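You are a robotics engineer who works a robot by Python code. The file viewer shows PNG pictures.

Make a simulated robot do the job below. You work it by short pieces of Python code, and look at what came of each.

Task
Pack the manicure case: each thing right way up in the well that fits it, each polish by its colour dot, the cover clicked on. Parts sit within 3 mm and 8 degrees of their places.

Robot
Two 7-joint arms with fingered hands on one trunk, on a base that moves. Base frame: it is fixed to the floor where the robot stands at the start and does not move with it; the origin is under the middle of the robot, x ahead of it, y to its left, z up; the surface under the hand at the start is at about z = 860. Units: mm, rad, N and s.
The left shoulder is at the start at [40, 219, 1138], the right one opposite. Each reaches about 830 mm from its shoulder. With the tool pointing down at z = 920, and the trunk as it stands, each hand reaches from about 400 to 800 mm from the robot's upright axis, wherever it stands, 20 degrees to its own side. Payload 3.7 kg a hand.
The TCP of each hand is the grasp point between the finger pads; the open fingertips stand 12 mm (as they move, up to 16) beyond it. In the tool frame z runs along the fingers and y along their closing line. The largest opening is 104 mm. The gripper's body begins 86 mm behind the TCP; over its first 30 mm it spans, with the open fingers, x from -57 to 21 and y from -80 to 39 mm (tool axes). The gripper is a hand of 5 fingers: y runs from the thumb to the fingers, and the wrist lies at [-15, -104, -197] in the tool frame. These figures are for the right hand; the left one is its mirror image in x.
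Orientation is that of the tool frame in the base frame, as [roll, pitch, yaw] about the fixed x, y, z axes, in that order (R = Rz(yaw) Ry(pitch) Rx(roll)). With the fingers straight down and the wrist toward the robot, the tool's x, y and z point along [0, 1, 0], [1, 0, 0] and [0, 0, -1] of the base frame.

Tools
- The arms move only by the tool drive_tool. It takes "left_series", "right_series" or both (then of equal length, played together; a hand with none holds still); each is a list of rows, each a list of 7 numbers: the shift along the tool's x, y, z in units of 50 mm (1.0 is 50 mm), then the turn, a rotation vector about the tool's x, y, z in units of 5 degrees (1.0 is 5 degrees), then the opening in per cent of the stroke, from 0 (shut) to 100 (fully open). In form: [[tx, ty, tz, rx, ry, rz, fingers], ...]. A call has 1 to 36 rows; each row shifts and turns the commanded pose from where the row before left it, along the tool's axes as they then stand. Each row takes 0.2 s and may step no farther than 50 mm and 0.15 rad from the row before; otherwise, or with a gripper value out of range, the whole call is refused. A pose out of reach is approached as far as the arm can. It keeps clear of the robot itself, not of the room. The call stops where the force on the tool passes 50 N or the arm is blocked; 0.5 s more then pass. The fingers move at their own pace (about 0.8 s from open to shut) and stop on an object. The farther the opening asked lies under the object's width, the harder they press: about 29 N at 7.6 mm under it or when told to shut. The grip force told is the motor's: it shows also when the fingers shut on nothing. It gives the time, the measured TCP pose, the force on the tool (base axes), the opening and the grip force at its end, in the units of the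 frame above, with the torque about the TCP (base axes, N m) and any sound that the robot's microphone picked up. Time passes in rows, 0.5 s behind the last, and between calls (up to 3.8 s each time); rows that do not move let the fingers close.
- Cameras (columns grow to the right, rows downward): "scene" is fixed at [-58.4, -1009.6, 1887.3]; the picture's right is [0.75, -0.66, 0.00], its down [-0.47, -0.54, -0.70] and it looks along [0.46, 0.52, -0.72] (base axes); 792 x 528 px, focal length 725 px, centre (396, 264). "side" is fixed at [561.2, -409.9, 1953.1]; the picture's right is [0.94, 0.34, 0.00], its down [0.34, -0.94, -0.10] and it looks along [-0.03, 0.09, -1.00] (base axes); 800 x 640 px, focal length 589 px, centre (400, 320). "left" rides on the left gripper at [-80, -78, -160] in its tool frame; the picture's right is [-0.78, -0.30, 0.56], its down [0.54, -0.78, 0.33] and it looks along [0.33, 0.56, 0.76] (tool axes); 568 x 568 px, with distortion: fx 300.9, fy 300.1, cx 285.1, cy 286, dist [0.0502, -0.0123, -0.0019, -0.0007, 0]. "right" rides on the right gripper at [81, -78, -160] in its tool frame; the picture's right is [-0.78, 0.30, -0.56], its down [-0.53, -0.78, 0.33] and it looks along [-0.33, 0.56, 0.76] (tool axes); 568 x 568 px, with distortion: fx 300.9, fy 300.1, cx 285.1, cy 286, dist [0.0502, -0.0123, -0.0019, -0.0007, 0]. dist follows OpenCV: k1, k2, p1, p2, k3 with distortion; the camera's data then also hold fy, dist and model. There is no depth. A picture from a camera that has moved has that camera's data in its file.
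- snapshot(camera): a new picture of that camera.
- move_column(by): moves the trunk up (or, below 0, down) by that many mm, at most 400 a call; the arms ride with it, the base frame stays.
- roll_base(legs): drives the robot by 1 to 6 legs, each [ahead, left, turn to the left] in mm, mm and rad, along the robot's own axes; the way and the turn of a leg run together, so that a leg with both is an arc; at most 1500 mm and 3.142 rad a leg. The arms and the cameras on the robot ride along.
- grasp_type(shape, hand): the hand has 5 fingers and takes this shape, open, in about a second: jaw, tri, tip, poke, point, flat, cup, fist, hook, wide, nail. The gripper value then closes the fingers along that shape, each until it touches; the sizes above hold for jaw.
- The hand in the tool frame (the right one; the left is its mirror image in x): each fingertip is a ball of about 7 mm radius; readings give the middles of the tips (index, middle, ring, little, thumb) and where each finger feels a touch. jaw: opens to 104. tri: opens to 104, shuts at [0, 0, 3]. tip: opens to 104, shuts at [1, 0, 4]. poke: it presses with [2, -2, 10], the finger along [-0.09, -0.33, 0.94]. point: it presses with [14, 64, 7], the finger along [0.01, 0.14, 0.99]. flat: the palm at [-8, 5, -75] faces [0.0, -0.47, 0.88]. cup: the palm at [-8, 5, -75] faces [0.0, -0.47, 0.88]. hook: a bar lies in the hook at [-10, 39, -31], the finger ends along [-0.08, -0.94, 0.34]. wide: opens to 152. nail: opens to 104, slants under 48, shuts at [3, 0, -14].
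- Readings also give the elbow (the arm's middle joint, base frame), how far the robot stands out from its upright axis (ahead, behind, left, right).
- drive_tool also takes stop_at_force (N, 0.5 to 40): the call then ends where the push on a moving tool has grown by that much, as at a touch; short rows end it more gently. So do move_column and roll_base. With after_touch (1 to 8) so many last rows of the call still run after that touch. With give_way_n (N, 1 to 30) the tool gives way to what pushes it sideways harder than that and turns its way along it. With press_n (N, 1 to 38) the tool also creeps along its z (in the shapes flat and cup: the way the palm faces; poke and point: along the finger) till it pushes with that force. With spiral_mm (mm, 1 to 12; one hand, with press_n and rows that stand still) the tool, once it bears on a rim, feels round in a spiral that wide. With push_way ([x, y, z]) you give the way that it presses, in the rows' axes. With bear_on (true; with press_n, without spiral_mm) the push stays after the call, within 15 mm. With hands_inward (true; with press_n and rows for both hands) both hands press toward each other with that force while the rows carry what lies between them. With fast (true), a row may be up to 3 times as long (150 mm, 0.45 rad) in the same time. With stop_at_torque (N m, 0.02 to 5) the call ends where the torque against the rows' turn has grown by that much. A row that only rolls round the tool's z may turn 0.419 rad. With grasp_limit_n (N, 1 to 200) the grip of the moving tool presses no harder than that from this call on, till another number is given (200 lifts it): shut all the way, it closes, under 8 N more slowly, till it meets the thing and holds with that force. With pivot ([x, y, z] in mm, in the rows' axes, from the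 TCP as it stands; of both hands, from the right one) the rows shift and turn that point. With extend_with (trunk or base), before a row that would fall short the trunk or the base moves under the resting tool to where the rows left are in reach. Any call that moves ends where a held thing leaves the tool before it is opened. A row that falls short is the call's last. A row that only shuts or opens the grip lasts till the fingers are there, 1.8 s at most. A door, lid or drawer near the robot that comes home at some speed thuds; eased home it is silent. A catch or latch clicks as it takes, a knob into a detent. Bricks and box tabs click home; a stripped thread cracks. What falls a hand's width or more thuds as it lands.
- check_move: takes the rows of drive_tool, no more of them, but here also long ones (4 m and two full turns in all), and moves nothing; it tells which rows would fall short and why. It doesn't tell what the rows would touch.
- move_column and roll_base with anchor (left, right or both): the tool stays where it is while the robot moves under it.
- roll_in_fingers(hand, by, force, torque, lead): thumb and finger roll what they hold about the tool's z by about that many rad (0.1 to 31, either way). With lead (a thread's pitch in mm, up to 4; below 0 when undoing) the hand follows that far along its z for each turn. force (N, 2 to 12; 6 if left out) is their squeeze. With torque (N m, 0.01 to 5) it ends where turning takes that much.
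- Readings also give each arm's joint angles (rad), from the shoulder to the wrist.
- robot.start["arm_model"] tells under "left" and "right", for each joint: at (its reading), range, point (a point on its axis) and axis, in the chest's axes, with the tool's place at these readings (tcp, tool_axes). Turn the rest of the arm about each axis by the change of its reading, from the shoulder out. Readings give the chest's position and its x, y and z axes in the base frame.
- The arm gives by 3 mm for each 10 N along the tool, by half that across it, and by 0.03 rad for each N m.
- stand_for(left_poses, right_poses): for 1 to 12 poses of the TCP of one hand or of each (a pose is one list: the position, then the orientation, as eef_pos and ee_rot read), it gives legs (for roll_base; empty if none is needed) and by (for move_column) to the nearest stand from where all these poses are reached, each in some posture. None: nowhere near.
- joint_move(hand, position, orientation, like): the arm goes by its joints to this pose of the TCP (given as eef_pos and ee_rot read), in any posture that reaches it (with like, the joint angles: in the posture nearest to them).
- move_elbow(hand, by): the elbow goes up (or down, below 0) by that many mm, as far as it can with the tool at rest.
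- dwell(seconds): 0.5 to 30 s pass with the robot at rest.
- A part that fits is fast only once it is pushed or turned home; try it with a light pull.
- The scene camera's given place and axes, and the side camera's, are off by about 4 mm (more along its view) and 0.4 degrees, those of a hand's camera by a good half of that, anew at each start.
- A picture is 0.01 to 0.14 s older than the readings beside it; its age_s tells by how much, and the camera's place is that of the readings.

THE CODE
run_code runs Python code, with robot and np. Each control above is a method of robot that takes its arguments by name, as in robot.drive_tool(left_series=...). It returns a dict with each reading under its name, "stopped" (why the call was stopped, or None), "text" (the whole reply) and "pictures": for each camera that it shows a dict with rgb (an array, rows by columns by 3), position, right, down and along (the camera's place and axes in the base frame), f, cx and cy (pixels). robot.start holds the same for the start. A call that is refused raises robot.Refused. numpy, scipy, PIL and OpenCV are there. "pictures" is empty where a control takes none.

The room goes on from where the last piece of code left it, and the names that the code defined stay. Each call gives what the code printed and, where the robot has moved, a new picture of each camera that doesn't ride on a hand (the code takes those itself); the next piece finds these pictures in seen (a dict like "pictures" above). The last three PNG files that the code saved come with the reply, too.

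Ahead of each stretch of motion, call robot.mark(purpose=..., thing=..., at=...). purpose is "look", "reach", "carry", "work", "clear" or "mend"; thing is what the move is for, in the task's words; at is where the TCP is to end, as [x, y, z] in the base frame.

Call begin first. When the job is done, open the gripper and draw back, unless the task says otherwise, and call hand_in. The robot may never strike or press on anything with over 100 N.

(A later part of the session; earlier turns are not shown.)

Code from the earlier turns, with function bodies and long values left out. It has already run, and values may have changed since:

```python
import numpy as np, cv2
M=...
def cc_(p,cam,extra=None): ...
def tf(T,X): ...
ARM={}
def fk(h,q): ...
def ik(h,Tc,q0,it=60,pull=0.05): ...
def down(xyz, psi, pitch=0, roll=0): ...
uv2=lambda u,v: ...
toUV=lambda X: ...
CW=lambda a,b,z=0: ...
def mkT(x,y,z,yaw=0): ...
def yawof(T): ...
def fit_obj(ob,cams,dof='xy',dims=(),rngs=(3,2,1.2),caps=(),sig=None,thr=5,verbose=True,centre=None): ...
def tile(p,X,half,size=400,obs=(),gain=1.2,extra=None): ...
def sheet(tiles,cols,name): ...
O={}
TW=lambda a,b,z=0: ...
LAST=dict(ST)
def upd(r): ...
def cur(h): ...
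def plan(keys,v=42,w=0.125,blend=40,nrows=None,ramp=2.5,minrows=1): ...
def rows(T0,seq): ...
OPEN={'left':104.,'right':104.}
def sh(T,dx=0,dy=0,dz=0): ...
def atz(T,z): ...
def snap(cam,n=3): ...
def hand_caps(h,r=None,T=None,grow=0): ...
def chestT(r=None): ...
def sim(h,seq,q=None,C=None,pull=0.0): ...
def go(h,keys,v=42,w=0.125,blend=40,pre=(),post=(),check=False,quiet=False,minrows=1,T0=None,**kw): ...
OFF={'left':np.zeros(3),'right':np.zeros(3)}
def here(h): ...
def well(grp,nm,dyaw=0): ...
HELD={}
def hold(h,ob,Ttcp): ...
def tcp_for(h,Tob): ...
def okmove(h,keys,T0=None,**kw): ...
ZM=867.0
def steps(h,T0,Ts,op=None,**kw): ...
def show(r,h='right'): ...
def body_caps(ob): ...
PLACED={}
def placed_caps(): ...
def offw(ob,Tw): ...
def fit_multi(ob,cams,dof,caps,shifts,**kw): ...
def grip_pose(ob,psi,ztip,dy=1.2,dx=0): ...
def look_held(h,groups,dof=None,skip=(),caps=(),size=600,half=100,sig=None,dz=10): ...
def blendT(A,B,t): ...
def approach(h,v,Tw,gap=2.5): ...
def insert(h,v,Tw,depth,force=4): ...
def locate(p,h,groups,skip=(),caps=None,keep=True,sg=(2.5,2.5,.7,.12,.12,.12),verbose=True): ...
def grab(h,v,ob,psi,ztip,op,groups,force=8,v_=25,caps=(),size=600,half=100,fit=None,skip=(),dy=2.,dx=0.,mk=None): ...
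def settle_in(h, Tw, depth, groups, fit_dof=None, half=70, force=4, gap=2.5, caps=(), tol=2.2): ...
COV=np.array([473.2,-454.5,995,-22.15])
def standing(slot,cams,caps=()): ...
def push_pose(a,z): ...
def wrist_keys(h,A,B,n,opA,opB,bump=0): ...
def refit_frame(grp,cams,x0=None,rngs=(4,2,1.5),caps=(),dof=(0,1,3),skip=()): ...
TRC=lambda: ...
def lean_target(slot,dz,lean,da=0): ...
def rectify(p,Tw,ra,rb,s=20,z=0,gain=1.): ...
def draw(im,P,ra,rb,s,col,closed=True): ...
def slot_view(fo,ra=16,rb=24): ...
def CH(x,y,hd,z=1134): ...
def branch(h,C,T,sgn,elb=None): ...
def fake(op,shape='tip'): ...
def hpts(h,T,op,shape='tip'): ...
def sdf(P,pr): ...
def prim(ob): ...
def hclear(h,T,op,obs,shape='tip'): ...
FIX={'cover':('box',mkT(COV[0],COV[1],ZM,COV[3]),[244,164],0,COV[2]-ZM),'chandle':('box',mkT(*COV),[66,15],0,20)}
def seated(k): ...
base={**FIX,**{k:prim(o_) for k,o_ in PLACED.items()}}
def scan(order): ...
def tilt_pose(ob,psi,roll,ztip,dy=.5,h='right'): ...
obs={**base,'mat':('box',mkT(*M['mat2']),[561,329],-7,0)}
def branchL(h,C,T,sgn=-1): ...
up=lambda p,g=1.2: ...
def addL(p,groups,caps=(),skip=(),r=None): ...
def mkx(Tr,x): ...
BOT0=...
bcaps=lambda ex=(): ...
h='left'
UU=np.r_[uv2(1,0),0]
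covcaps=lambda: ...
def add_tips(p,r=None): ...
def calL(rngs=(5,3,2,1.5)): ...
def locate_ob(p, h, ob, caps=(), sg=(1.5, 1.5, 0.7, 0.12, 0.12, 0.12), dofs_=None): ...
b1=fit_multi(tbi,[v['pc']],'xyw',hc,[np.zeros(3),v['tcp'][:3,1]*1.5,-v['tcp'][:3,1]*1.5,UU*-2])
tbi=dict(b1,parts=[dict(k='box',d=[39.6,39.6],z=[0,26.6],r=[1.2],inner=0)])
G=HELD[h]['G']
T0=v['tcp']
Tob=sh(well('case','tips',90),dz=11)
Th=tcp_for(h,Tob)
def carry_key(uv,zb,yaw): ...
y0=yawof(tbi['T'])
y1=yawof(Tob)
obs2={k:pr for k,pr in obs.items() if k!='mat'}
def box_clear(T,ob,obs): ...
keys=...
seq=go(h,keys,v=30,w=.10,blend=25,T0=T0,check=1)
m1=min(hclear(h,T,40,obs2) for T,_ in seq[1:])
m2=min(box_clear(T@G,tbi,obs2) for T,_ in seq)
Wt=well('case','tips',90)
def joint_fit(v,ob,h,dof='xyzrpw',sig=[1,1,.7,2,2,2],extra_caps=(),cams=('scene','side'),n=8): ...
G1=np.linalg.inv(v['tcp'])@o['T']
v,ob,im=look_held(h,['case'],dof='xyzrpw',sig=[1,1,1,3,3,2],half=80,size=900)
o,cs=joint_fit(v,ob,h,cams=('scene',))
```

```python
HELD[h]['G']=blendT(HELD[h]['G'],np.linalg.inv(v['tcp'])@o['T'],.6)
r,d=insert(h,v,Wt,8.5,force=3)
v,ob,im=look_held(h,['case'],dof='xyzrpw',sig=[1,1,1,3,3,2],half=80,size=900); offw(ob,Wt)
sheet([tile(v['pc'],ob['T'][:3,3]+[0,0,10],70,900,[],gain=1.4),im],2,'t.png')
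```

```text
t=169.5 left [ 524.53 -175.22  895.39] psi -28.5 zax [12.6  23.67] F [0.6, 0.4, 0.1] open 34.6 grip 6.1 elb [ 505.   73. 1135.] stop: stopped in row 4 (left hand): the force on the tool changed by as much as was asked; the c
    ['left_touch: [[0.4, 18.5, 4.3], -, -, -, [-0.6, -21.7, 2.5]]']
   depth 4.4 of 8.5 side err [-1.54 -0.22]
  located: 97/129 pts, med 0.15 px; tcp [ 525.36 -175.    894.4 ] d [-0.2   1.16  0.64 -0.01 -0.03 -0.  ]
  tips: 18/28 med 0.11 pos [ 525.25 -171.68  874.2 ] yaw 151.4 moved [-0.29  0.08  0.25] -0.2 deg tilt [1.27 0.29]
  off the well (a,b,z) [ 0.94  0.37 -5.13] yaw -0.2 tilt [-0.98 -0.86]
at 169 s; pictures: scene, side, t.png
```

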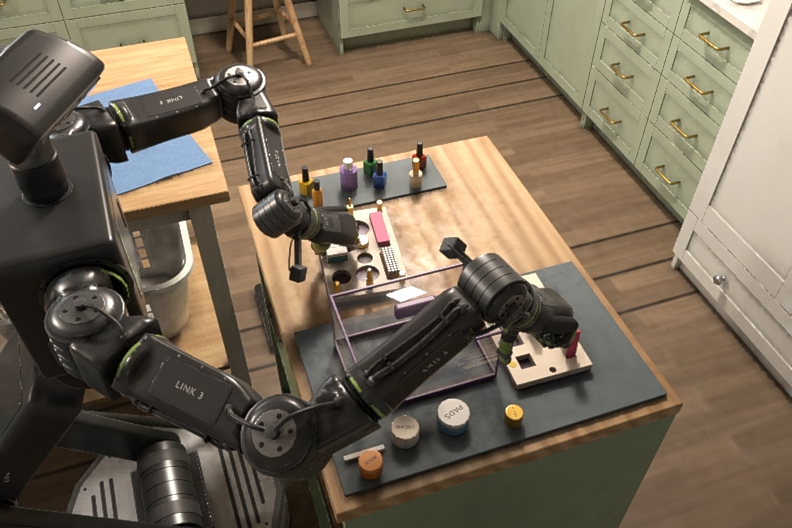

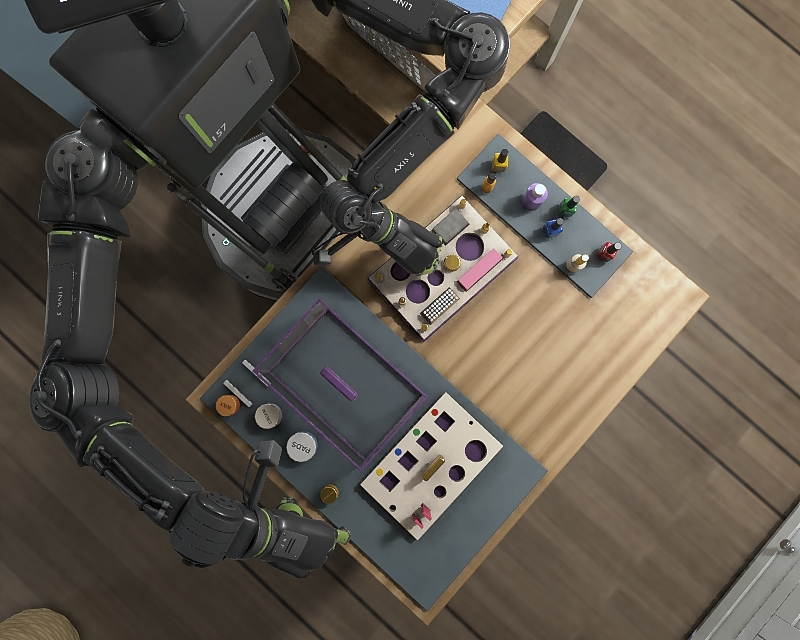

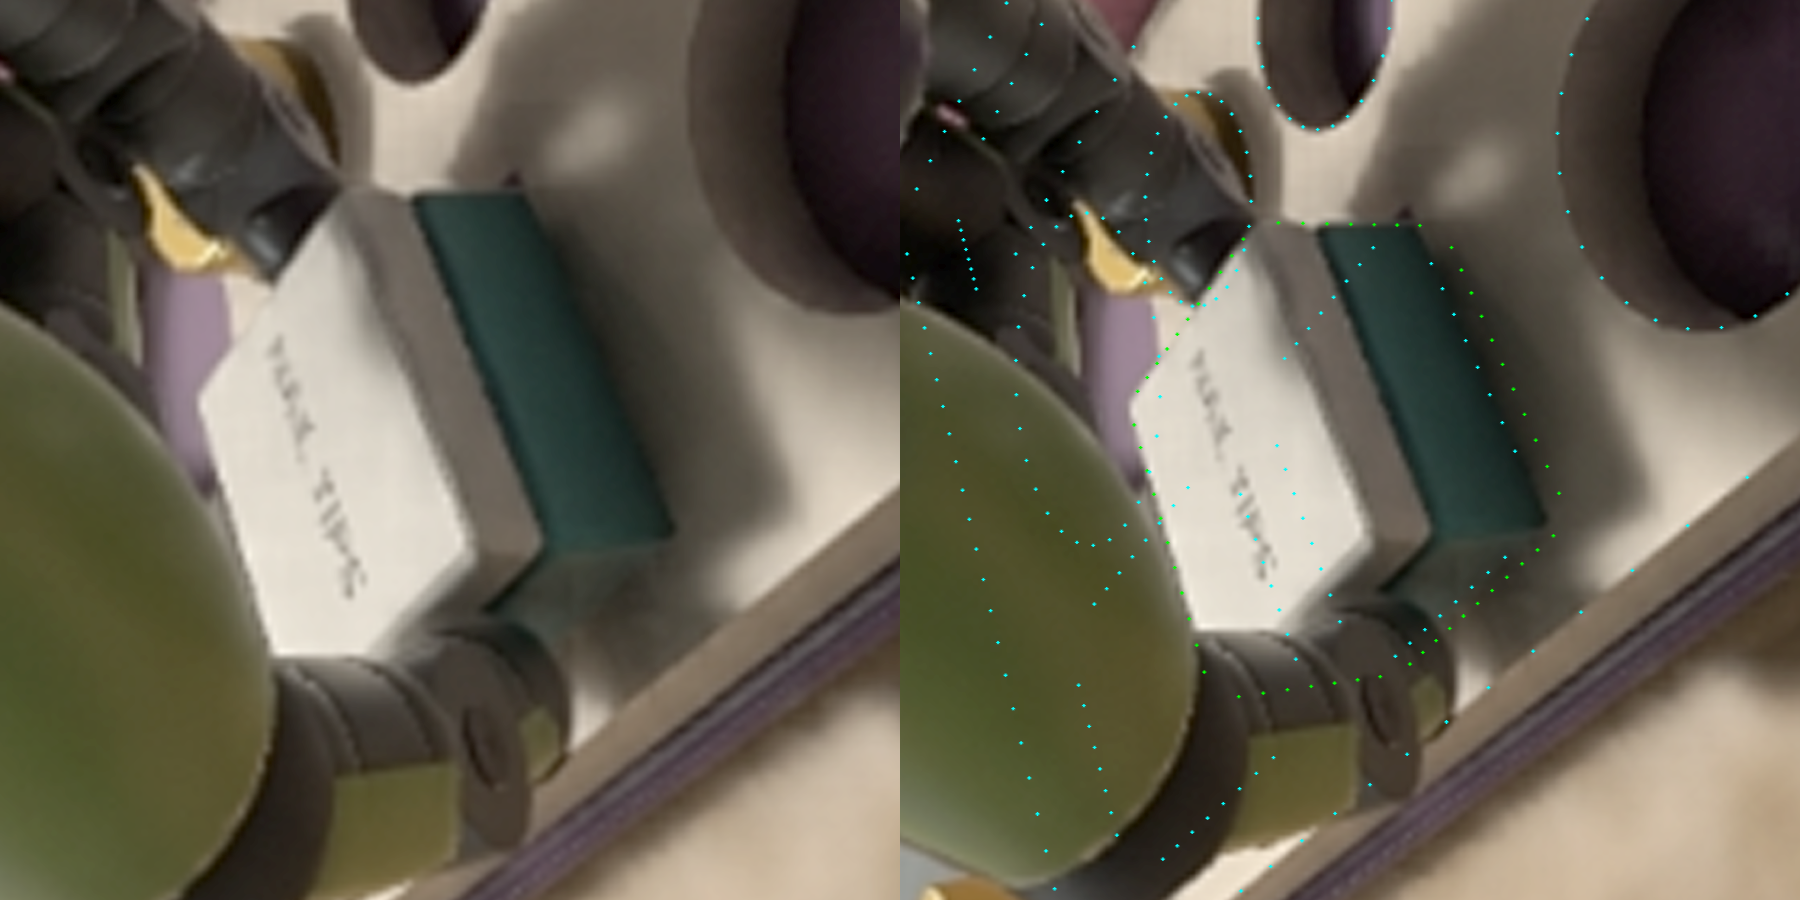

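```python
def both(seqL,TL,seqR,TR,check=False,**kw):
    n=max(len(seqL),len(seqR)); a=list(seqL)+[seqL[-1]]*(n-len(seqL)); b=list(seqR)+[seqR[-1]]*(n-len(seqR))
    if check:
        t=robot.check_move(left_series=rows(TL,a),right_series=rows(TR,b))['text']; ok='every row is in reach' in t and 'fall' not in t; print(n,'rows',t[:300]); return ok
    OFF['left']=TL[:3,3]-cur('left')[:3,3]; OFF['right']=TR[:3,3]-cur('right')[:3,3]
    r=upd(robot.drive_tool(left_series=rows(TL,a),right_series=rows(TR,b),**kw)); OPEN['left']=a[-1][1]; OPEN['right']=b[-1][1]
    for h_,s_ in (('left',a),('right',b)): show(r,h_); print('    err',(here(h_)-s_[-1][0])[:3,3])
    return r
TL=v['tcp']; PARKL=down((*uv2(590,310),1040),-30)
k0=sh(TL,dz=0.3); k1=sh(TL,dz=45); k1[:3,3]-=TL[:3,2]*6
seqL=[(k0,46)]+plan([(k0,46),(k1,47)]+wrist_keys('left',k1,PARKL,3,47,40,bump=25),v=45,w=.12,blend=25)
vR=locate(snap('right',4),'right',['tray','mat2'],keep=False,caps=TRC()+covcaps()+[(TW(-86,-42,0),TW(-86,-42,60),12)]+[(tf(mkT(*COV),[sx*118,-78,0]),tf(mkT(*COV),[sx*118,78,0]),8) for sx in(-1,1)])
TR=vR['tcp']; Hb=grip_pose(O['potB'],-8,40,.5)
seqR=plan([(TR,104),(atz(Hb,960),60),(Hb,46)],v=40,blend=10)
obsL={**obs2,**{k:('cyl',mkT(*xy,ZM),[36],0,72) for k,xy in BOT0.items()}}
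print(min(hclear('left',T,o_,obsL) for T,o_ in seqL), min(hclear('right',T,o_,{**obs2,'pads':prim(O['pads'])}) for T,o_ in seqR))
o=sim('left',seqL); print([int(a[2][2]) for a in o],o[-1][0].round(2)); o=sim('right',seqR); print([int(a[2][2]) for a in o],o[-1][0].round(2))
if both(seqL,TL,seqR,TR,check=True):
    robot.mark(purpose='reach',thing='glitter pot',at=list(map(float,grip_pose(O['potB'],-8,15.5,.5)[:3,3])))
    r=upd(robot.grasp_type(shape='tip',hand='right')); OPEN['right']=104; TR=here('right')
    robot.mark(purpose='clear',thing='nail tips box',at=list(map(float,PARKL[:3,3])))
    r=both(seqL,TL,seqR,TR); HELD.pop('left',None)
    S_=cc_(snap('side',8),'side'); C_=cc_(snap('scene',8),'scene')
    o=fit_obj(dict(tbi,T=sh(Wt,dz=-11),parts=[dict(tbi['parts'][0],z=[11,26.6])]),[S_,C_],'xyzrpw',sig=[1,1,3,3,3,3]); offw(o,Wt)
    sheet([tile(S_,Wt[:3,3],30,700,[o]),tile(C_,Wt[:3,3],30,700,[o])],2,'t.png')
```

```text
located: 436/484 pts, med 0.12 px; tcp [ 517.12 -647.12 1059.6 ] d [-1.65 -0.13  0.78  0.08 -0.15  0.08]
(6.4, 'potA') (41.7, 'pads')
[1131, 1136, 1149, 1164, 1170, 1173, 1171, 1167, 1162, 1157, 1154, 1154] [ 1.71  1.2  -1.39  1.85  1.41 -1.27  0.49]
[1133, 1125, 1113, 1101, 1090, 1084, 1081] [ 1.24  1.03 -1.12  1.28  1.36 -1.03  0.  ]
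12 rows every row is in reach
left fingertips at the last pose, as now bent (base frame): [[684.0, 53.0, 1037.0], [665.0, 75.0, 1099.0], [671.0, 90.0, 1106.0], [676.0, 101.0, 1111.0], [640.0, 79.0, 1037.0]]
right fingertips at the last pose, as now bent (base frame): [[558.0, -652.0, 908.0], [511.0, -655.0,
t=173.9 left [ 663.86   64.5  1039.2 ] psi -29.9 zax [-0.06 -0.17] F [0.7, -0.4, -0.9] open 38.4 grip 0.1 elb [ 412.  362. 1157.] stop: None
    err [ 0.49  0.18 -0.8 ]
t=173.9 right [ 513.72 -648.22  909.7 ] psi -8.1 zax [0.11 0.16] F [0.0, 0.5, -1.0] open 46.4 grip 0.0 elb [ 122. -591. 1077.] stop: None
    err [-1.09  0.52 -0.8 ]
tips pos [ 526.1  -169.8   867.29] yaw 153.9 tilt [ 2.02 -4.18] d [-0.15  2.   -1.04  4.22  1.94  2.19] dims [] sd [0.45 0.52 0.46 1.21 1.26 0.7 ] [(0, 44, 0.34), (1, 49, 0.21)]
  off the well (a,b,z) [  1.08  -1.69 -12.04] yaw 2.3 tilt [-3.76  2.72]
at 174 s; pictures: scene, side, t.png
```

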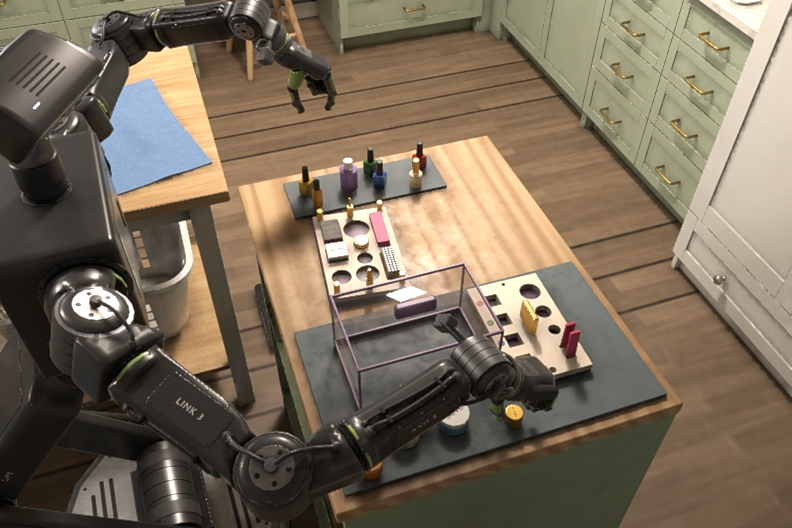

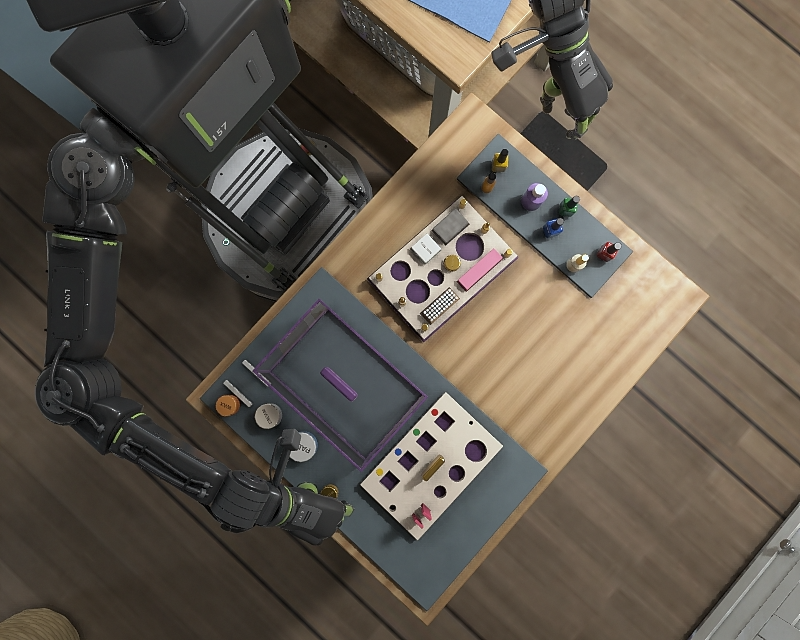

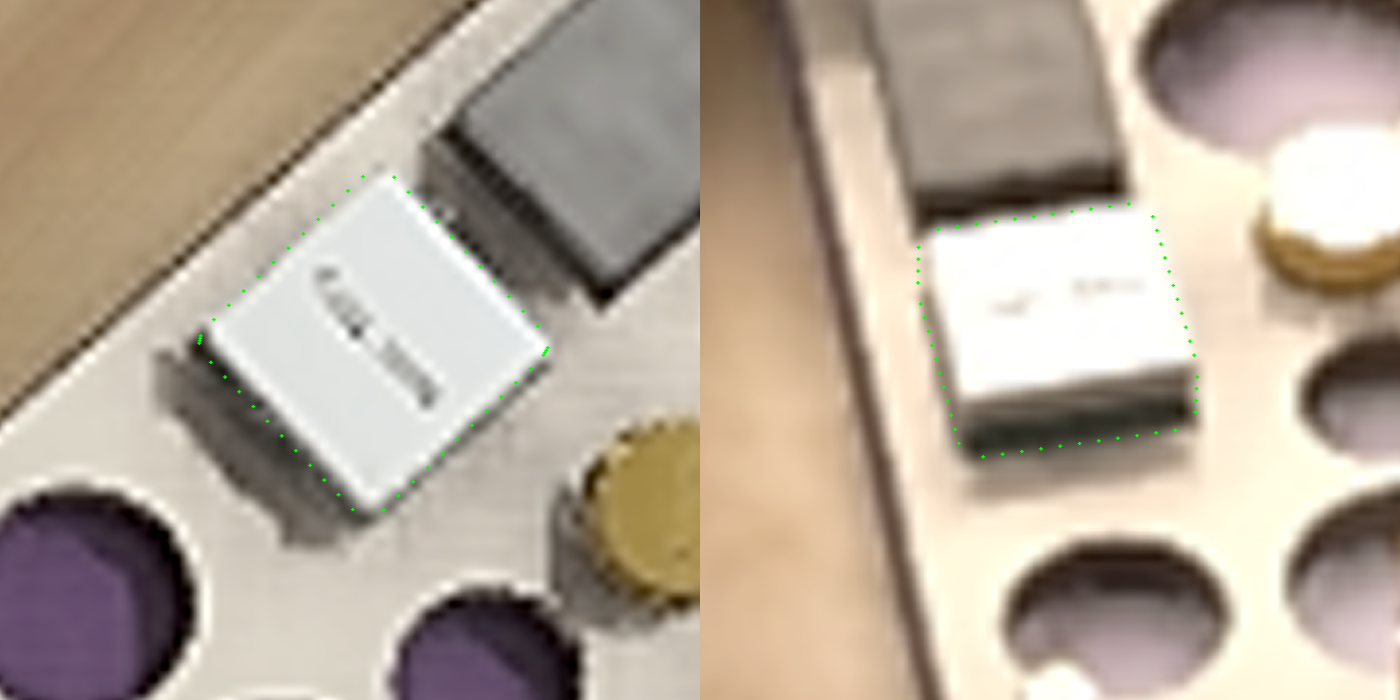

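```python
PLACED['tips']=dict(tbi,T=sh(Wt,dz=-11)); base['tips']=prim(PLACED['tips'])
h='right'
FCAP=lambda:TRC()+[(TW(-86,-42,0),TW(-86,-42,60),12)]
def covedges():
    cv=mkT(*COV); c=[]
    for z in (0,-122):
        P=[tf(cv,[sx*120,sy*80,z]) for sx,sy in ((-1,-1),(1,-1),(1,1),(-1,1))]; c+=[(P[i],P[(i+1)%4],5) for i in range(4)]
    return c+covcaps()
pot=dict(O['potB'],name='potB')
p=snap(h,4); v=locate(p,h,['tray','mat2'],keep=False,caps=FCAP()+covedges()+body_caps(pot))
pot=fit_multi(pot,[v['pc']],'xy',hand_caps(h,T=v['tcp'],grow=1),[np.zeros(3)])
im0=tile(v['pc'],pot['T'][:3,3]+[0,0,10],70,600,[pot],gain=1.35)
ok=np.linalg.norm(pot['T'][:2,3]-O['potB']['T'][:2,3])<2.5
if ok:
    robot.mark(purpose='reach',thing='glitter pot',at=list(map(float,grip_pose(pot,-8,15.0,.5)[:3,3])))
    v2,o2,im=grab(h,v,pot,-8,15.0,42,['tray','mat2'],force=4,caps=FCAP()+covedges(),half=70,dy=.5)
    sheet([im0,im],2,'t.png')
else: sheet([im0],1,'t.png')
```

```text
located: 266/331 pts, med 0.19 px; tcp [ 515.58 -647.38  908.75] d [-0.56 -0.7  -0.76 -0.01  0.1  -0.02]
  potB: 43/61 med 0.28 pos [ 514.15 -649.68  867.  ] yaw 0.0 moved [-0.17 -1.01  0.  ] 0.0 deg tilt [0. 0.]
  located: 180/230 pts, med 0.19 px; tcp [ 514.93 -650.7   888.36] d [ 0.46 -0.97 -0.09  0.07  0.06 -0.03]
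  potB: 37/59 med 0.32 pos [ 514.21 -649.68  867.  ] yaw 0.0 moved [ 0.06 -0.    0.  ] 0.0 deg tilt [0. 0.]
t=176.4 right [ 515.33 -649.1   883.46] psi -7.6 zax [-0.14 -0.33] F [0.1, -0.4, -0.8] open 24.6 grip 3.9 elb [ 122. -586. 1069.] stop: None
    ['right_touch: [[0.6, 15.0, 3.3], -, -, -, [0.7, -13.9, 3.0]]']
  located: 176/222 pts, med 0.20 px; tcp [ 514.27 -649.6   885.48] d [ 0.37 -1.2  -1.08  0.08  0.    0.01]
  potB: 34/48 med 0.32 pos [ 514.79 -649.78  867.  ] yaw 0.0 moved [ 0.6 -0.1  0. ] 0.0 deg tilt [0. 0.]
  in hand [-0.    0.6  18.48]
  touches above the bottom: [15.1, 15.5] tips [[0.1, 20.5, 4.2], [-8.0, -3.7, -50.6], [-0.8, -20.1, 3.3]]
at 176 s; pictures: scene, side, t.png
```

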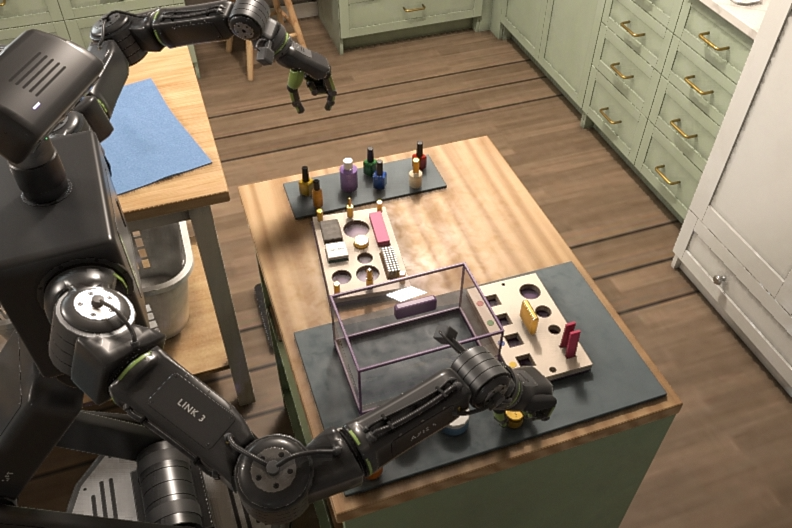

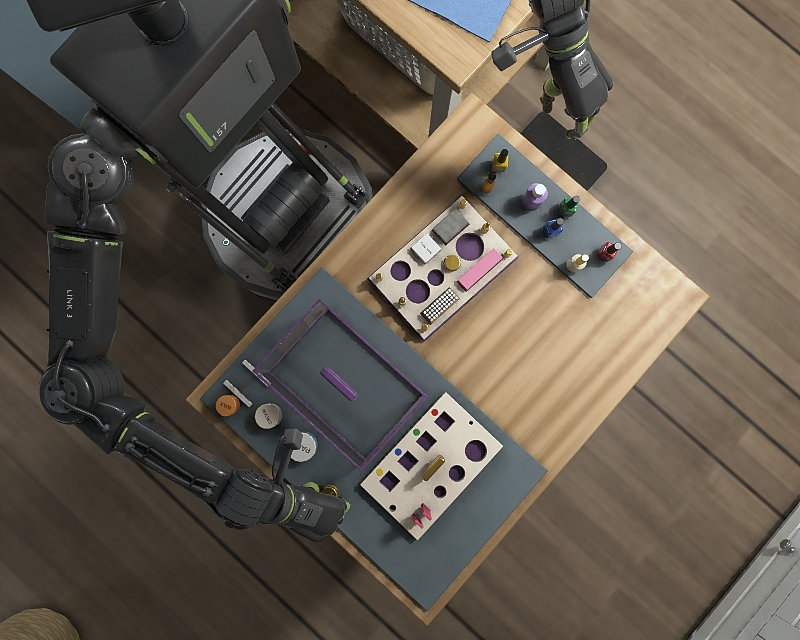

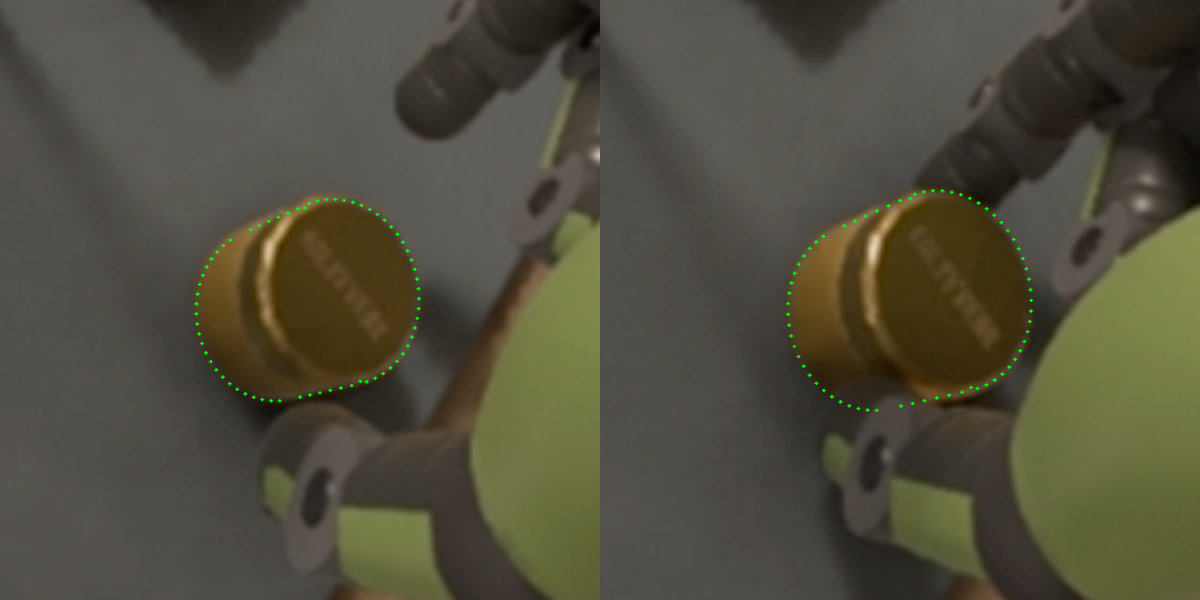

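```python
def arm_clear(h,seq,q=None,C=None):
    o=sim(h,seq,q=q,C=C); out=[]
    for q_,e,E,W_,S in o:
        f=np.linspace(W_,E,12); u=np.linspace(E,S,8)
        out.append((min((sdf(f,FIX[k])-52).min() for k in('cover','chandle')),min((sdf(u,FIX[k])-58).min() for k in('cover','chandle')),E[2],e,np.minimum(q_-ARM[h]['lo'],ARM[h]['hi']-q_).min()))
    out=np.array(out); print('  arm: forearm %.0f upper %.0f'%tuple(out[:,:2].min(0)),'end %.0f %.0f'%tuple(out[-1,:2]),'elbow z',out[:,2].astype(int).tolist(),'err %.1f margin %.2f'%(out[:,3].max(),out[:,4].min())); return o
def over_keys(T0,T1,zc,op0=0,op1=0,du=0):
    # up, across the cover, down
    a=atz(T0,zc); b=atz(T1,zc); m=blendT(a,b,.5); m[:3,3]+=UU*du+[0,0,8]
    return [(a,op0),(m,(op0+op1)/2),(b,op1),(T1,op1)]
def round_target(h,Tw,psi,gap):
    T=down([0,0,0],psi); T[:3,3]=Tw[:3,3]+[0,0,gap]-(T@HELD[h]['G'])[:3,3]; return T
print([(ps_,*hclear(h,round_target(h,well('case','p2'),ps_,-7),37,base)) for ps_ in range(5,26,3)])
T0=v2['tcp']; Th=round_target(h,well('case','p2'),16,12); G=HELD[h]['G']
keys=over_keys(T0,Th,1040,du=35)
seq=go(h,keys,v=36,w=.1,blend=70,T0=T0,check=2)
ob_=HELD[h]['ob']; obsR={**base,'pads':prim(O['pads']),'tray':('box',mkT(*M['tray']),[225,141],-19,0)}
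print([box_clear(T@G,ob_,obsR)[0] for T,_ in seq]); print([hclear(h,T,30,obsR)[0] for T,_ in seq])
o=arm_clear(h,seq+[(sh(Th,dz=-20),0)]); print(toUV(o[-1][2]),o[-1][0].round(2))
```

```text
[(5, 1.5, 'buf'), (8, 1.8, 'buf'), (11, 2.4, 'buf'), (14, 3.4, 'buf'), (17, 3.6, 'potA'), (20, 2.1, 'potA'), (23, 0.6, 'potA')]
22 rows; elbow z [1073 1080 1091 1103 1115 1123 1124 1124 1124 1125 1125 1126 1126 1126 1127 1128 1124 1111 1093 1075 1064 1060] err 0.0 margin [1.43 0.8  1.23 0.74 1.5  0.58 2.28] end elbow [ 284.01 -484.68 1060.97]
every row is in reach
right fingertips at the last pose, as now bent (base frame): [[582.0, -208.0, 908.0], [561.0, -223.0, 963.0], [563.0, -240.0, 970.0], [565.0, -251.0, 976.0], [543.0, -219.0, 909.0]]
[43.0, 43.9, 60.1, 68.1, 58.3, 39.5, 29.2, 30.5, 31.8, 32.8, 33.2, 33.0, 33.6, 51.8, 79.0, 99.6, 93.9, 79.7, 59.9, 28.9, 11.9, 10.0]
[34.8, 42.6, 58.5, 65.0, 61.3, 47.2, 36.1, 36.9, 38.2, 38.0, 39.0, 39.6, 41.2, 55.9, 79.6, 105.0, 98.6, 82.9, 61.2, 35.7, 16.7, 11.3]
  arm: forearm 17 upper 16 end 17 16 elbow z [1073, 1080, 1091, 1103, 1115, 1123, 1124, 1124, 1124, 1125, 1125, 1126, 1126, 1126, 1127, 1128, 1124, 1111, 1093, 1075, 1064, 1060, 1050] err 0.0 margin 0.58
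[ 443.11 -342.17] [ 1.28  0.42 -1.35  1.76  0.91 -1.21  0.72]
at 176 s; pictures: scene, side
```

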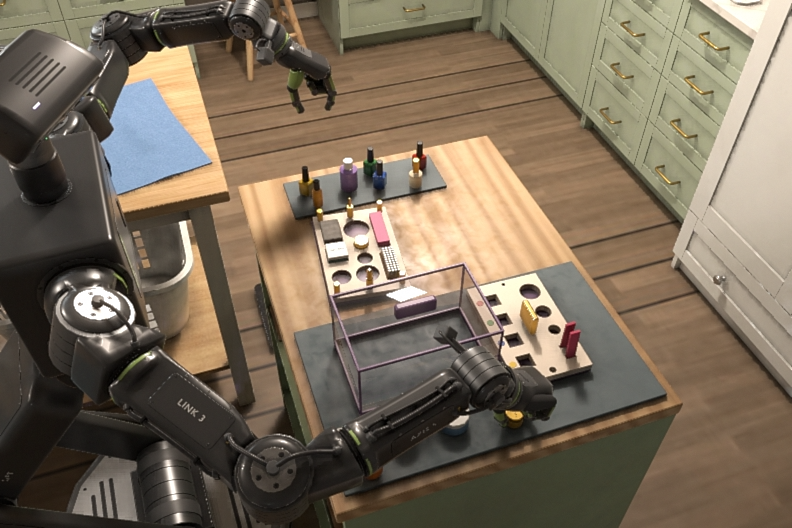

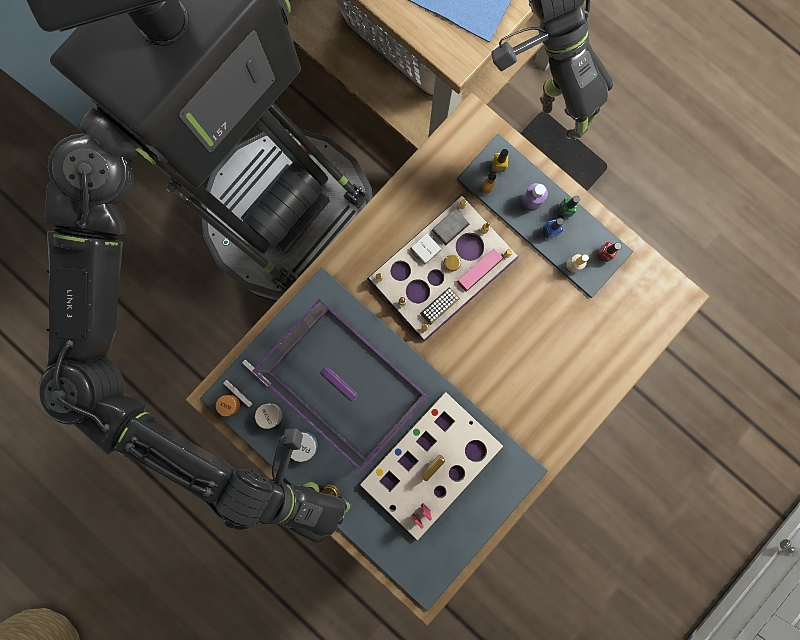

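```python
C0_=chestT(); q0=np.array(LAST['right_joint angles'])
for dz in (60,90):
    Cn=sh(C0_,dz=dz); sq=plan([(sh(T0,dz=dz),0)]+keys,v=36,w=.1,blend=70)+[(sh(Th,dz=-20),0)]
    print('column',dz); o=arm_clear(h,sq,q=q0,C=Cn)
    for nm,T in (('tray',down((669,-538,915),-23)),('padsW',down(CW(62,-5,15),27)),('waxW',down(CW(-64,47,15),15))):
        oo=arm_clear(h,plan([(Th,0),(atz(T,1040),0),(T,0)],v=60)[-12:],q=o[-2][0],C=Cn)
# elbow raised by self-motion
def raise_elbow(h,q,by):
    Tc=fk(h,q)[0]; z0=fk(h,q)[1][3][2]
    for i in range(200):
        Tt,Ps,As=fk(h,q); J=np.vstack([np.cross(As,Tt[:3,3]-Ps).T/200,As.T]); nv=np.linalg.svd(J)[2][-1]
        if fk(h,q+.01*nv)[1][3][2]<Ps[3][2]: nv=-nv
        q,e,Ps=ik(h,Tc,q+.02*nv,20,0)
        if Ps[3][2]>z0+by: break
    return q
for by in (50,80):
    q1=raise_elbow(h,q0,by); print('elbow',by,q1.round(2)); o=arm_clear(h,seq+[(sh(Th,dz=-20),0)],q=q1)
```

```text
column 60
  arm: forearm 36 upper 43 end 36 43 elbow z [1133, 1140, 1152, 1159, 1161, 1160, 1159, 1159, 1158, 1157, 1156, 1155, 1155, 1154, 1149, 1136, 1118, 1101, 1090, 1087, 1077] err 0.0 margin 0.67
  arm: forearm 52 upper 53 end 53 80 elbow z [1089, 1098, 1110, 1123, 1136, 1149, 1164, 1165, 1140, 1125, 1120] err 0.0 margin 0.79
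  arm: forearm 40 upper 39 end 40 39 elbow z [1091, 1104, 1126, 1149, 1128, 1104, 1089, 1084] err 0.0 margin 0.57
  arm: forearm 46 upper 53 end 46 66 elbow z [1091, 1105, 1128, 1125, 1097, 1079, 1074] err 0.0 margin 0.46
column 90
  arm: forearm 41 upper 57 end 41 57 elbow z [1163, 1170, 1179, 1180, 1180, 1178, 1177, 1176, 1175, 1173, 1172, 1170, 1168, 1167, 1160, 1146, 1129, 1113, 1103, 1100, 1091] err 0.0 margin 0.71
  arm: forearm 56 upper 67 end 56 94 elbow z [1103, 1111, 1124, 1138, 1151, 1164, 1179, 1179, 1156, 1141, 1136] err 0.0 margin 0.77
  arm: forearm 49 upper 55 end 49 55 elbow z [1104, 1117, 1138, 1161, 1141, 1117, 1103, 1098] err 0.0 margin 0.57
  arm: forearm 49 upper 68 end 49 79 elbow z [1104, 1117, 1140, 1136, 1109, 1092, 1087] err 0.0 margin 0.47
elbow 50 [ 1.53  1.05 -1.66  1.27  1.57 -0.8   0.01]
  arm: forearm 57 upper 93 end 57 93 elbow z [1124, 1131, 1141, 1153, 1165, 1174, 1178, 1181, 1184, 1188, 1191, 1195, 1199, 1202, 1206, 1210, 1208, 1199, 1183, 1166, 1155, 1151, 1140] err 0.0 margin 0.74
elbow 80 [ 1.72  1.02 -1.98  1.27  1.73 -0.69  0.  ]
  arm: forearm 71 upper 149 end 71 149 elbow z [1153, 1160, 1171, 1182, 1195, 1205, 1211, 1216, 1221, 1227, 1232, 1238, 1244, 1250, 1256, 1261, 1261, 1255, 1241, 1226, 1215, 1211, 1199] err 0.0 margin 0.53
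at 176 s; pictures: none, as the robot has not moved
```

```python
robot.mark(purpose='carry',thing='glitter pot',at=list(map(float,sh(Th,dz=-19)[:3,3])))
r=upd(robot.move_column(by=80)); show(r,'right'); print(chestT()[2,3])
held=lambda h:sum(t is not None for t in (LAST.get(h+'_touch') or []))>=2 and (h+'_touch') in r
if held(h) and not r['stopped']:
    T0=here(h); keys=over_keys(T0,Th,1038,du=35)
    seq=go(h,keys,v=36,w=.1,blend=60,check=1); o=arm_clear(h,seq)
    mb=min(box_clear(T@G,ob_,{k:FIX[k] for k in('cover','chandle')}) for T,_ in seq); print(mb)
    if mb[0]>15 and okmove(h,keys,v=36,w=.1,blend=60):
        r=go(h,keys,v=36,w=.1,blend=60)
        v,ob,im=look_held(h,['case'],half=110,size=900,dof='xyz',sig=[1.5,1.5,.7,1,1,1]); offw(ob,well('case','p2',-M['case'][3])); print((np.linalg.inv(v['tcp'])@ob['T'])[:3,3],G[:3,3])
        sheet([im],1,'t.png')
```

```text
t=178.0 right [ 513.87 -649.5   967.18] psi -7.6 zax [-0.25 -0.31] F [0.2, 0.1, -0.2] open 23.9 grip 3.4 elb [ 122. -587. 1153.] stop: None
    ['right_touch: [[-0.3, 15.1, 4.0], -, -, -, [-0.2, -14.1, 3.0]]']
1210.6
20 rows; elbow z [1157 1164 1174 1177 1177 1176 1175 1174 1173 1172 1171 1169 1168 1167 1162 1148 1131 1114 1104 1101] err 0.0 margin [1.57 0.82 1.15 0.74 1.49 0.72 2.27] end elbow [ 272.69 -479.87 1101.4 ]
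  arm: forearm 57 upper 63 end 57 63 elbow z [1157, 1164, 1174, 1177, 1177, 1176, 1175, 1174, 1173, 1172, 1171, 1169, 1168, 1167, 1162, 1148, 1131, 1114, 1104, 1101] err 0.0 margin 0.72
(27.3, 'cover')
t=183.0 right [ 561.97 -214.9   911.68] psi 15.8 zax [0.14 0.28] F [-0.6, -0.7, 0.0] open 26.9 grip 3.7 elb [ 269. -476. 1099.] stop: None
    ['right_touch: [[-0.3, 15.6, 3.2], -, -, -, [-0.6, -13.9, 3.7]]']
    rows 20 err [0.31 0.44 1.87] [ 0.28 -0.14 -0.18]
  located: 153/177 pts, med 0.11 px; tcp [ 562.59 -212.91  910.12] d [-0.94  1.49 -0.44  0.1  -0.04  0.02]
  potB: 38/47 med 0.21 pos [ 563.31 -212.4   891.64] yaw 23.5 moved [ 0.11  0.27 -0.  ] -0.0 deg tilt [-0.18 -0.62]
  off the well (a,b,z) [ 1.08  2.77 12.31] yaw 23.5 tilt [-0.18 -0.62]
[ 0.23  0.78 18.48] [-0.    0.6  18.48]
at 183 s; pictures: scene, side, t.png
```

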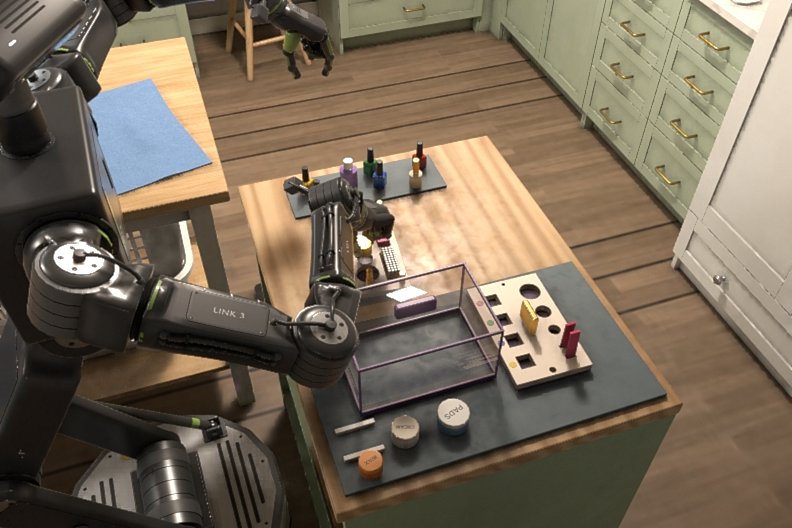

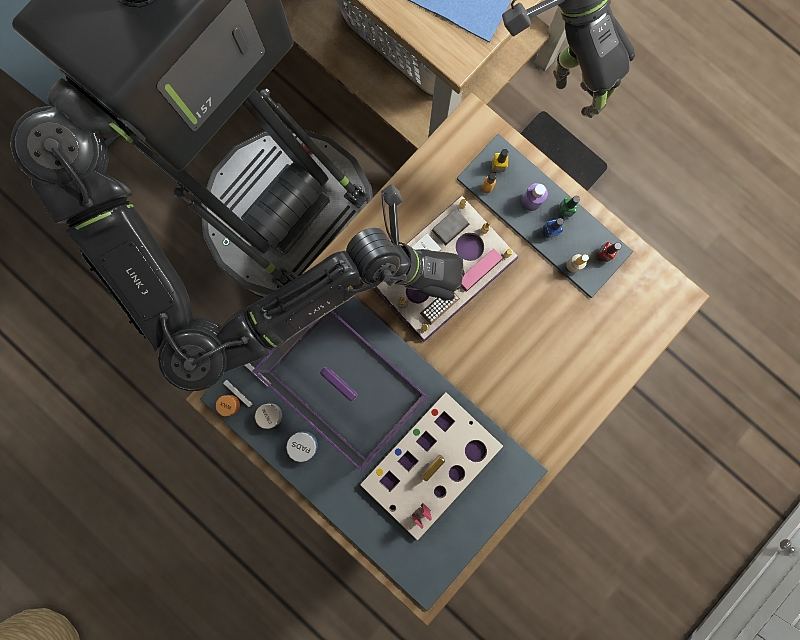

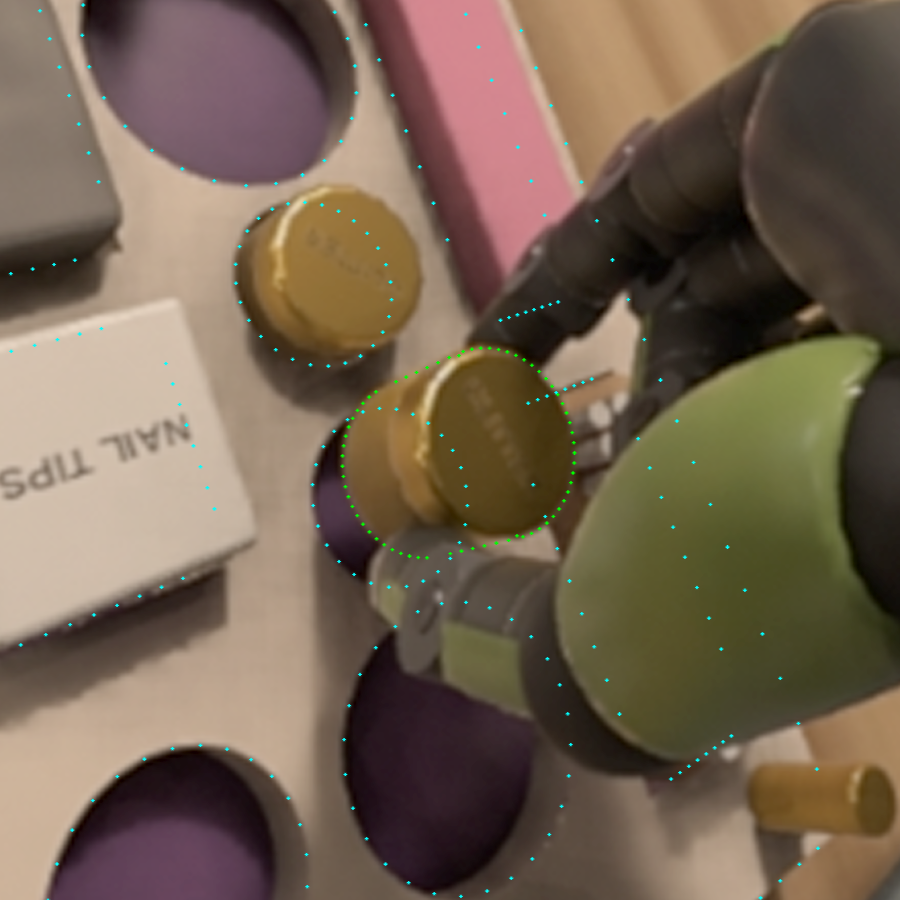

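```python
Wp=well('case','p2')
d,ims=settle_in(h,Wp,7.0,['case'],force=2.5,gap=2.8)
sheet(ims,2,'t.png')
```

```text
located: 155/183 pts, med 0.12 px; tcp [ 562.6  -212.9   910.12] d [-0.93  1.49 -0.43  0.09 -0.03  0.02]
  potB: 37/47 med 0.20 pos [ 563.31 -212.39  891.65] yaw 23.5 moved [0.11 0.27 0.  ] 0.0 deg tilt [-0.18 -0.62]
  off the well (a,b,z) [ 2.96  0.37 12.32] yaw -38.1 tilt [-0.63 -0.14]
t=183.8 right [ 560.6  -216.6   901.02] psi 15.8 zax [0.14 0.28] F [-0.7, 0.9, 0.3] open 27.0 grip 4.2 elb [ 268. -480. 1094.] stop: None
    ['right_touch: [[-0.1, 16.1, 3.0], -, -, -, [-0.1, -13.9, 2.7]]']
  located: 132/155 pts, med 0.10 px; tcp [ 561.24 -216.32  901.43] d [ 0.48  2.07  1.01  0.12 -0.   -0.11]
  potB: 36/48 med 0.22 pos [ 562.03 -215.72  882.95] yaw 23.5 moved [0.11 0.17 0.  ] 0.0 deg tilt [-0.21 -0.69]
  off the well (a,b,z) [-0.71 -0.07  3.63] yaw -38.1 tilt [-0.7  -0.15]
t=185.4 right [ 563.04 -213.92  891.93] psi 15.8 zax [0.03 0.25] F [-0.8, -0.6, 0.4] open 27.6 grip 4.3 elb [ 264. -478. 1091.] stop: stopped in row 4 (right hand): the force on the tool changed by as much as was asked; the 
    ['right_touch: [[0.3, 15.4, 3.1], -, -, -, [-0.6, -15.2, 4.4]]']
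   depth 5.9 of 7.0 side err [1.52 1.74]
at 185 s; pictures: scene, side, t.png
```

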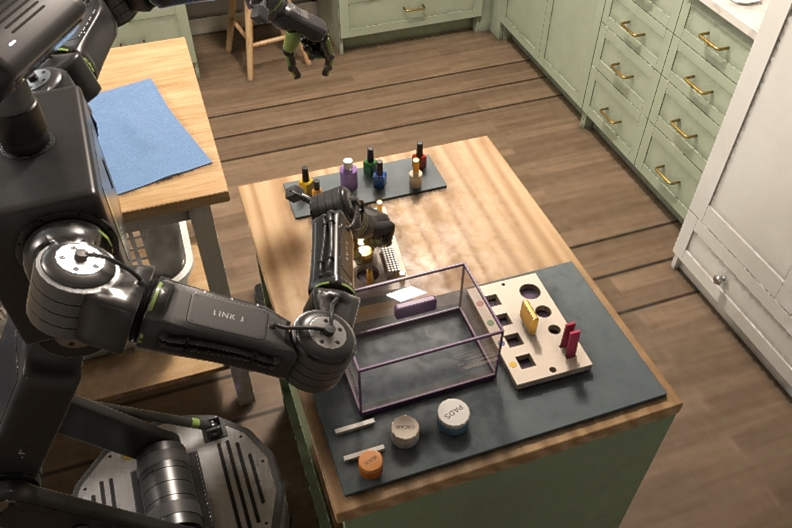

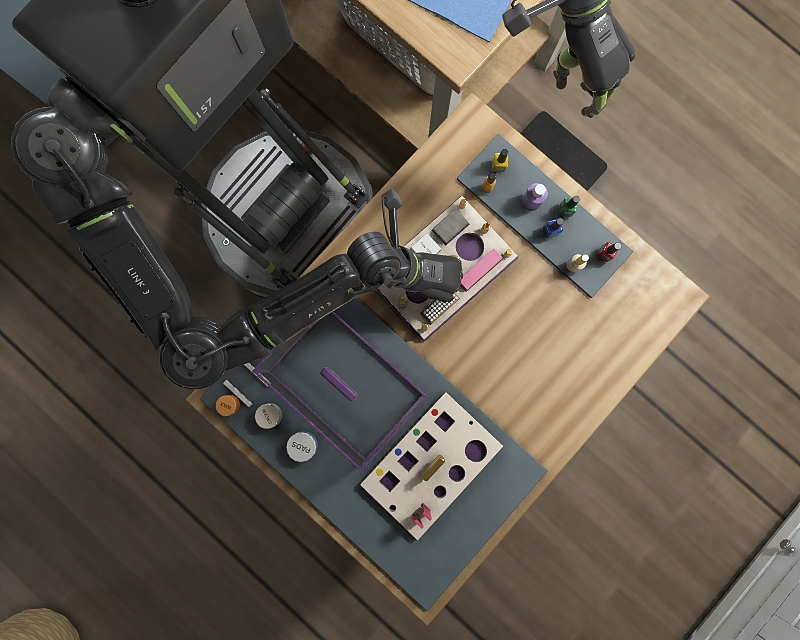

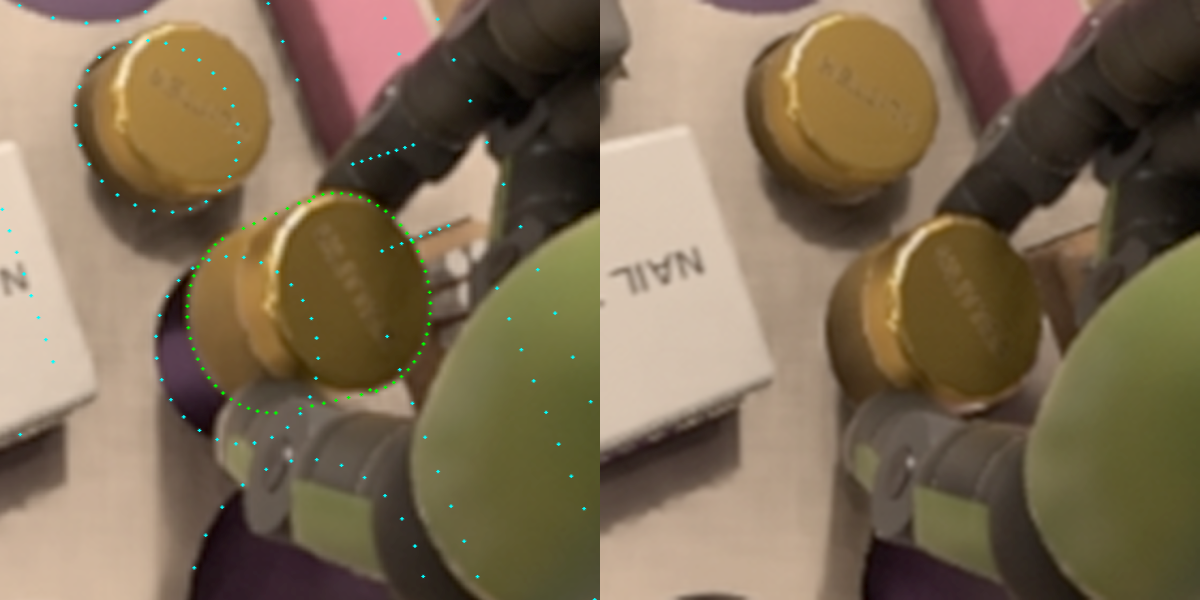

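```python
def release_and_go(h,thing,op_rel,next_thing,Hn,op_n,zc=1030,du=0,obs=None,Tg=None,v_=48,check=False):
    T0=here(h); k0=sh(T0,dz=.3); k1=sh(T0,dz=40)
    keys=[(k1,op_rel)]+over_keys(T0,Hn,zc,op_rel+4,op_n,du)
    seq=[(k0,op_rel)]+plan([(k0,op_rel)]+keys,v=v_,w=.125,blend=60)
    if obs: print('  clear',min(hclear(h,T,o_,obs) for T,o_ in seq[:4]),min(hclear(h,T,o_,obs) for T,o_ in seq[4:]))
    arm_clear(h,seq); t=robot.check_move(**{h+'_series':rows(T0,seq)})['text']; print(len(seq),t[:60])
    if check or 'every row is in reach' not in t: return None
    robot.mark(purpose='clear',thing=thing,at=list(map(float,k1[:3,3])))
    r=steps(h,T0,[k0],[op_rel]); HELD.pop(h,None)
    robot.mark(purpose='reach',thing=next_thing,at=list(map(float,(Tg if Tg is not None else Hn)[:3,3])))
    r=upd(robot.drive_tool(**{h+'_series':rows(k0,seq[1:])})); OPEN[h]=seq[-1][1]; show(r,h); print('   err',(here(h)-Hn)[:3,3]); return r
PLACED['potB']=dict(HELD[h]['ob'],T=sh(Wp,dz=-11))
Hn=grip_pose(O['pads'],-4,45,.5)
obsR={**base,'cream':prim(O['cream']),'wax':prim(O['wax']),'pads':prim(O['pads'])}
r=release_and_go(h,'glitter pot',37,'pads',Hn,67,du=35,obs=obsR,Tg=grip_pose(O['pads'],-4,17,.5),check=True)
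```

```text
clear (3.6, 'potA') (11.4, 'chandle')
  arm: forearm 43 upper 55 end 102 278 elbow z [1090, 1094, 1107, 1128, 1151, 1160, 1162, 1164, 1167, 1169, 1172, 1177, 1181, 1178, 1169, 1162, 1159] err 0.0 margin 0.69
17 every row is in reach
right fingertips at the last pose, as
at 185 s; pictures: scene, side
```

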